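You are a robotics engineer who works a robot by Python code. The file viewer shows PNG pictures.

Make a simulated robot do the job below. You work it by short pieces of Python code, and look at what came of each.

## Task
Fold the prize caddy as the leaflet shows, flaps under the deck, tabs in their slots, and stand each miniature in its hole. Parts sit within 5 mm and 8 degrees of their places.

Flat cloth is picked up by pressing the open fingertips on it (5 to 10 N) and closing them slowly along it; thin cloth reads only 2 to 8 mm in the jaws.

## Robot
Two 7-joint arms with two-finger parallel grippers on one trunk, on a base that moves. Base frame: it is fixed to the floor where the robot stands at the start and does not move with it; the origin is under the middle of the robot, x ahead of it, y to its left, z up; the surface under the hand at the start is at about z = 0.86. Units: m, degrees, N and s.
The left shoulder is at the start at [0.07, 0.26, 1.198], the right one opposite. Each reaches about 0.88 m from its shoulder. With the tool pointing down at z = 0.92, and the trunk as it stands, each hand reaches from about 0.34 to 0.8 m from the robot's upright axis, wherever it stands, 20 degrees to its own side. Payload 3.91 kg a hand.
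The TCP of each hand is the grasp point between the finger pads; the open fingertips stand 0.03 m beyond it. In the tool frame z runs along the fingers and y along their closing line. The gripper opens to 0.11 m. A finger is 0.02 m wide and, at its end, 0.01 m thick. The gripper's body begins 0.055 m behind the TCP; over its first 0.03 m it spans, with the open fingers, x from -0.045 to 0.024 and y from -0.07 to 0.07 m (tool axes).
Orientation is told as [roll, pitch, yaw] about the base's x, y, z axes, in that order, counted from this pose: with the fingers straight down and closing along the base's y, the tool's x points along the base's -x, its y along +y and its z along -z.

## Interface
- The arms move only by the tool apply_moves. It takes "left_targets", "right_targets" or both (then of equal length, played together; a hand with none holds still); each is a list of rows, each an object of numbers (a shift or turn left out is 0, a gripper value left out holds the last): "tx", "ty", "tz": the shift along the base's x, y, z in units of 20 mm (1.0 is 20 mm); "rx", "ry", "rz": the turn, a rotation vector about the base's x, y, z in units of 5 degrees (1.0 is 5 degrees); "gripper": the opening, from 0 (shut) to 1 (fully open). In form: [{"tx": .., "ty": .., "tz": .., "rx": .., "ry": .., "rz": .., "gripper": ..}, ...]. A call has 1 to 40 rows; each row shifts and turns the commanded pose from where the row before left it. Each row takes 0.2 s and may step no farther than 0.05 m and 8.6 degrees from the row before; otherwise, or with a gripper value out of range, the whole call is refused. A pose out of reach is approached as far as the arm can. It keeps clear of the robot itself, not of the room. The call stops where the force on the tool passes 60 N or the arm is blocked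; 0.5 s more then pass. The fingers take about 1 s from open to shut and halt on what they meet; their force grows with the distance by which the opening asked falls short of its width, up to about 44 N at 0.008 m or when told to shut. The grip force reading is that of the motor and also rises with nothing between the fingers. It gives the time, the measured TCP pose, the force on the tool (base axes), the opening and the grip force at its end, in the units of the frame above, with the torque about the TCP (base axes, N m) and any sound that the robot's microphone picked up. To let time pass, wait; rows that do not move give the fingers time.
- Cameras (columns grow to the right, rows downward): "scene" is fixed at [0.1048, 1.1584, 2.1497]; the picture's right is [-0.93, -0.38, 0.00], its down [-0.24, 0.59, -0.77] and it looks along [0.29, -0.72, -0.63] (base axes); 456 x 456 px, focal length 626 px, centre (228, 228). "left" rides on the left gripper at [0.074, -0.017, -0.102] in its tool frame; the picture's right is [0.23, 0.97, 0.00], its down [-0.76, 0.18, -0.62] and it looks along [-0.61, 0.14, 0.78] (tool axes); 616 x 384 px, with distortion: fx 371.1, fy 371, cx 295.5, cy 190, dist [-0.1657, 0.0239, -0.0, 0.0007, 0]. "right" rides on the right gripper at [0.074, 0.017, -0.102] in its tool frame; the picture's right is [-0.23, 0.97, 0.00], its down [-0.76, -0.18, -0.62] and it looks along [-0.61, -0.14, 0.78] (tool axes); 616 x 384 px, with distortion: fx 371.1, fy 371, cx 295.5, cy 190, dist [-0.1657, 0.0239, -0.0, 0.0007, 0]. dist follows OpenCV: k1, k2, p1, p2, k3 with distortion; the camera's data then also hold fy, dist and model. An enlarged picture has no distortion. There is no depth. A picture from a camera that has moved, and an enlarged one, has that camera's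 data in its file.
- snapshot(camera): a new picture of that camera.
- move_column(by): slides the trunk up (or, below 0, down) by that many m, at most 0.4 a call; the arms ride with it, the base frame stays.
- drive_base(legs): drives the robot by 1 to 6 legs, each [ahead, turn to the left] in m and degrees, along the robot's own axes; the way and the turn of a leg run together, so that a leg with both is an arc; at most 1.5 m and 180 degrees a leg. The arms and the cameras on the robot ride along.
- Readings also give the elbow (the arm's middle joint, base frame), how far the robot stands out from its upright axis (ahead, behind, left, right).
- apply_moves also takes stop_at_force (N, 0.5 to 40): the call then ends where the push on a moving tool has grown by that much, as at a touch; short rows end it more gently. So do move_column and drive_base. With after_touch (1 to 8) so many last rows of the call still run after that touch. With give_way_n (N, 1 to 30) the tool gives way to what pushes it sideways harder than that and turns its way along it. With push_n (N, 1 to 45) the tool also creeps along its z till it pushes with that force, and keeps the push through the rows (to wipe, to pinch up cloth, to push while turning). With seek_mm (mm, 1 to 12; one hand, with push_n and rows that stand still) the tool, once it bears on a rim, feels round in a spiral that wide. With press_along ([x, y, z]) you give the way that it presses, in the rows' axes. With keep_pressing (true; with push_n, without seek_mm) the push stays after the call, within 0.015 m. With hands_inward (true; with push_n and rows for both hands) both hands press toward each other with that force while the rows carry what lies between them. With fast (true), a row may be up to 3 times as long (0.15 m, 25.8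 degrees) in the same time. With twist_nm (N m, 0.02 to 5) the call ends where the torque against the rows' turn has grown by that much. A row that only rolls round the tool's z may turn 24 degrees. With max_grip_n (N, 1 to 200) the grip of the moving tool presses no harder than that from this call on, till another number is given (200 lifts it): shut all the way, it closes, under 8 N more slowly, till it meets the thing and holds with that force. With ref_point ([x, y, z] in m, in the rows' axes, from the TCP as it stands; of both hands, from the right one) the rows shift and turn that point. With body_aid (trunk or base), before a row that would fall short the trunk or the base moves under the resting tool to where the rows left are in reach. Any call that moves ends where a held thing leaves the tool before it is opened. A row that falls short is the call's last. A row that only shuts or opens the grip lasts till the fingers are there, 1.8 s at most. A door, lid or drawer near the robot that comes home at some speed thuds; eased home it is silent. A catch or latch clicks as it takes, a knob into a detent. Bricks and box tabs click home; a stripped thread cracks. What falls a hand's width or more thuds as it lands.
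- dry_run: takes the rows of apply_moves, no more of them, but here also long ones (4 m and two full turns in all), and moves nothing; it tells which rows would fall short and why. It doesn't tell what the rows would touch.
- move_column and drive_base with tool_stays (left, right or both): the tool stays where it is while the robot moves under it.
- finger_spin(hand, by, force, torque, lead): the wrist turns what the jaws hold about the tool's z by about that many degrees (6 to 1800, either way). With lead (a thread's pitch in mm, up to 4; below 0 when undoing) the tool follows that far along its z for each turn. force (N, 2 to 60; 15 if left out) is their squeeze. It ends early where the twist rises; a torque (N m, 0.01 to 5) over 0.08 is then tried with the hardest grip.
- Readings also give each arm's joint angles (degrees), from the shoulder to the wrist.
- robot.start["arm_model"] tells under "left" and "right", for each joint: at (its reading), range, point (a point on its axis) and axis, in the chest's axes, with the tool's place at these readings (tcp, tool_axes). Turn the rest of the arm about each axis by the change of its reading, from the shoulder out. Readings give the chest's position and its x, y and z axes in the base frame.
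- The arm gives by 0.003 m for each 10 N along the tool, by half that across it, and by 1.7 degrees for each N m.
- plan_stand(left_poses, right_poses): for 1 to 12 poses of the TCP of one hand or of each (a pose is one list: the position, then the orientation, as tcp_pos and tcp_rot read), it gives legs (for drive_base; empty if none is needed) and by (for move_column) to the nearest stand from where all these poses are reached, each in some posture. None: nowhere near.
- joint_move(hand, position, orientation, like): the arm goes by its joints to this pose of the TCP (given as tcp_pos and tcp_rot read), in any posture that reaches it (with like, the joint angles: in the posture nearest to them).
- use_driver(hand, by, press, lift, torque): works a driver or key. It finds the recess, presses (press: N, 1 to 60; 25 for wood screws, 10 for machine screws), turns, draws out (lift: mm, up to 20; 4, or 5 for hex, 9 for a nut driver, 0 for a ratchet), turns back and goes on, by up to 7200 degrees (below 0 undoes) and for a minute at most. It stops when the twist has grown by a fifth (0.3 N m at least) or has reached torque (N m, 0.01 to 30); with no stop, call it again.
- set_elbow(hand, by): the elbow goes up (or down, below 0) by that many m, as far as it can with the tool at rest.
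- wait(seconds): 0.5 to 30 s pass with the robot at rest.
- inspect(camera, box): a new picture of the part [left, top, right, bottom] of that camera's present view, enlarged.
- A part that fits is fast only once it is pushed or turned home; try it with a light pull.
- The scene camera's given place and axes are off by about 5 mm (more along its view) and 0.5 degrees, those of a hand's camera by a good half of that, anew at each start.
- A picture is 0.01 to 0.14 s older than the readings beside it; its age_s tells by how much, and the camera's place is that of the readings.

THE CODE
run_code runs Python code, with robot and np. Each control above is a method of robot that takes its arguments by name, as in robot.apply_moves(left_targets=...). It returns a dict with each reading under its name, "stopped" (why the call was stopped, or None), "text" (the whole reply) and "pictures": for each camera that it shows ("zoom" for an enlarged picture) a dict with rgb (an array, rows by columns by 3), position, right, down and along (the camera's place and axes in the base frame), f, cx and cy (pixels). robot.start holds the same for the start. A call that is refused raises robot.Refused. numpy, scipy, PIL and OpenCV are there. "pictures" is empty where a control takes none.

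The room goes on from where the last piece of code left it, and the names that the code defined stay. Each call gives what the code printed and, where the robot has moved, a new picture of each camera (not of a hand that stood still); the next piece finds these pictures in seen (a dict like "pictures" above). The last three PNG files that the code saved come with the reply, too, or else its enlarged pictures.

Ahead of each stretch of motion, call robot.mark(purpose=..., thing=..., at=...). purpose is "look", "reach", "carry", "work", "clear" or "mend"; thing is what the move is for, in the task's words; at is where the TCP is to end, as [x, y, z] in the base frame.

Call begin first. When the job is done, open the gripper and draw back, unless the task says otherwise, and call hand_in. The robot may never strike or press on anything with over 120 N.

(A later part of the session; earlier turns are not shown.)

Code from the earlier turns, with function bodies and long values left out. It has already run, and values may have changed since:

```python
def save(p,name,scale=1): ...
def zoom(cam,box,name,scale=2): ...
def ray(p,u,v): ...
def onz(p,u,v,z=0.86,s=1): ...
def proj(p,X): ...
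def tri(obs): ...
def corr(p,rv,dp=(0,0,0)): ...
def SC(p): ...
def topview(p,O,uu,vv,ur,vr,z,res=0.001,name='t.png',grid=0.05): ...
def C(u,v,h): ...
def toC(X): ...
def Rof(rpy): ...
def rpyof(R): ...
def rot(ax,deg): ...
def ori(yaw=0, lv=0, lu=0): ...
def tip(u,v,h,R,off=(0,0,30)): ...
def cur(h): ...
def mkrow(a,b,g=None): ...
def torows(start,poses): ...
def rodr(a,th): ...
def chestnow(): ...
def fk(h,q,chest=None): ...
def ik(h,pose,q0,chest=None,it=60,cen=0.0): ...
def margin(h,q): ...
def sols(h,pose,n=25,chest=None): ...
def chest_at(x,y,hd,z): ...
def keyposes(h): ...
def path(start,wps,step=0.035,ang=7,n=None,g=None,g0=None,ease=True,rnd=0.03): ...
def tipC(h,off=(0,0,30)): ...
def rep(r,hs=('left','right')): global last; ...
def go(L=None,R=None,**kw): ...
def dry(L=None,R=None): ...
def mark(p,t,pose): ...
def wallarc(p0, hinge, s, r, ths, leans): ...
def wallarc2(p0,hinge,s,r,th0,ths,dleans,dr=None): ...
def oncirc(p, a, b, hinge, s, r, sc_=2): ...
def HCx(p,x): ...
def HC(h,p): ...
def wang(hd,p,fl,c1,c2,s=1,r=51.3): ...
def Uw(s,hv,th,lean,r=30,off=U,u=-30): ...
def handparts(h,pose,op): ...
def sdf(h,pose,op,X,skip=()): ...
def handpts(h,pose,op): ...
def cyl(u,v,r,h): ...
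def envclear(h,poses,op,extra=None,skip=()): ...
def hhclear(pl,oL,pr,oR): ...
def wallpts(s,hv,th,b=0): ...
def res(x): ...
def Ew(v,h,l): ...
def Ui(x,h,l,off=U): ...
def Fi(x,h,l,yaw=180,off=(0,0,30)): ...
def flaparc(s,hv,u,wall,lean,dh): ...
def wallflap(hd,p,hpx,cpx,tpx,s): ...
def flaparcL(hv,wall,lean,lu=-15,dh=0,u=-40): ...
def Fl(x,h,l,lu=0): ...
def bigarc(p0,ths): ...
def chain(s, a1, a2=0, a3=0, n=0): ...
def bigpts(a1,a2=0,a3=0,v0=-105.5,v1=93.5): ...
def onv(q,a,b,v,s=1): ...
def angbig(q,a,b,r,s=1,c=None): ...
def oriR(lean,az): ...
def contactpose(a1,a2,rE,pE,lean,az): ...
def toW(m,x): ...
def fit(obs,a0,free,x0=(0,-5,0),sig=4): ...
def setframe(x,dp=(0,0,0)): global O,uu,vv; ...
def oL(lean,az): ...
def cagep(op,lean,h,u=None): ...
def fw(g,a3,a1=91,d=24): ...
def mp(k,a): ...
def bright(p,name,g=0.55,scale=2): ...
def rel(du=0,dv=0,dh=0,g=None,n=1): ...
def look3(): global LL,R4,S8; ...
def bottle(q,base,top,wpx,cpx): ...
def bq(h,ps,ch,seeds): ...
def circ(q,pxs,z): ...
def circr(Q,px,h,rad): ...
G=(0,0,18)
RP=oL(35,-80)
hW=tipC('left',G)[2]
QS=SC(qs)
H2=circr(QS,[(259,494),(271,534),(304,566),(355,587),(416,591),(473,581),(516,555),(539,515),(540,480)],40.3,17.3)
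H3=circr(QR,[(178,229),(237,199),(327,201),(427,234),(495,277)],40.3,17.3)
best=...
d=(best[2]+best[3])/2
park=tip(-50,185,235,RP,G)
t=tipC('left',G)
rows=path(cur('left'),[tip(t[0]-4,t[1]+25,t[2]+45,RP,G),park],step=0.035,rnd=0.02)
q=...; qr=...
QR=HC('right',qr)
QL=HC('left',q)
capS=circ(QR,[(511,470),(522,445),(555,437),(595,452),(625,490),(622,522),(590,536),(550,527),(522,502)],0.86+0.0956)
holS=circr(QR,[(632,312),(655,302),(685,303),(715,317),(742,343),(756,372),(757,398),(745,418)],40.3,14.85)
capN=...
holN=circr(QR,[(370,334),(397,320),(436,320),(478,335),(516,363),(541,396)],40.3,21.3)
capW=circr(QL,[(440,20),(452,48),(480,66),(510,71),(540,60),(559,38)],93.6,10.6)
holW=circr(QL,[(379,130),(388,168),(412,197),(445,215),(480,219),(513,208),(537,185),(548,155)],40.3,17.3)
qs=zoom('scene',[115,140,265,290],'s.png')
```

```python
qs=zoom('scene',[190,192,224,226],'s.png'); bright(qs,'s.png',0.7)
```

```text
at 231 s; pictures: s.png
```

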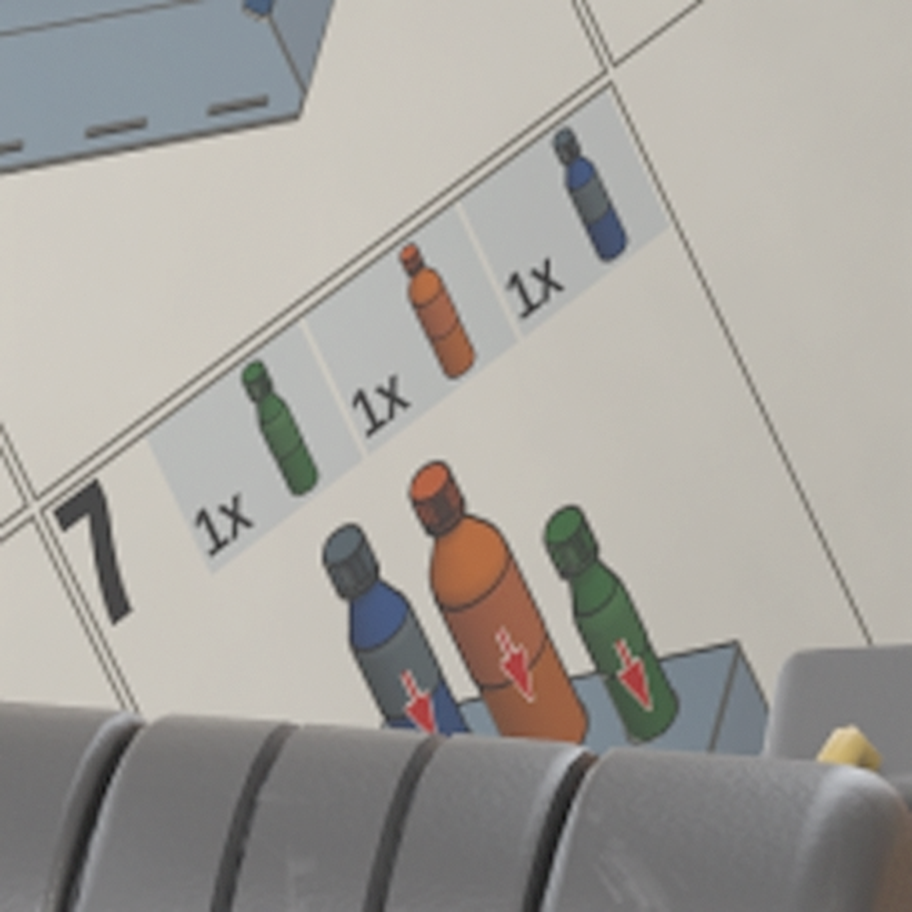

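Request:
hand_in()

```text
Handed in.
```

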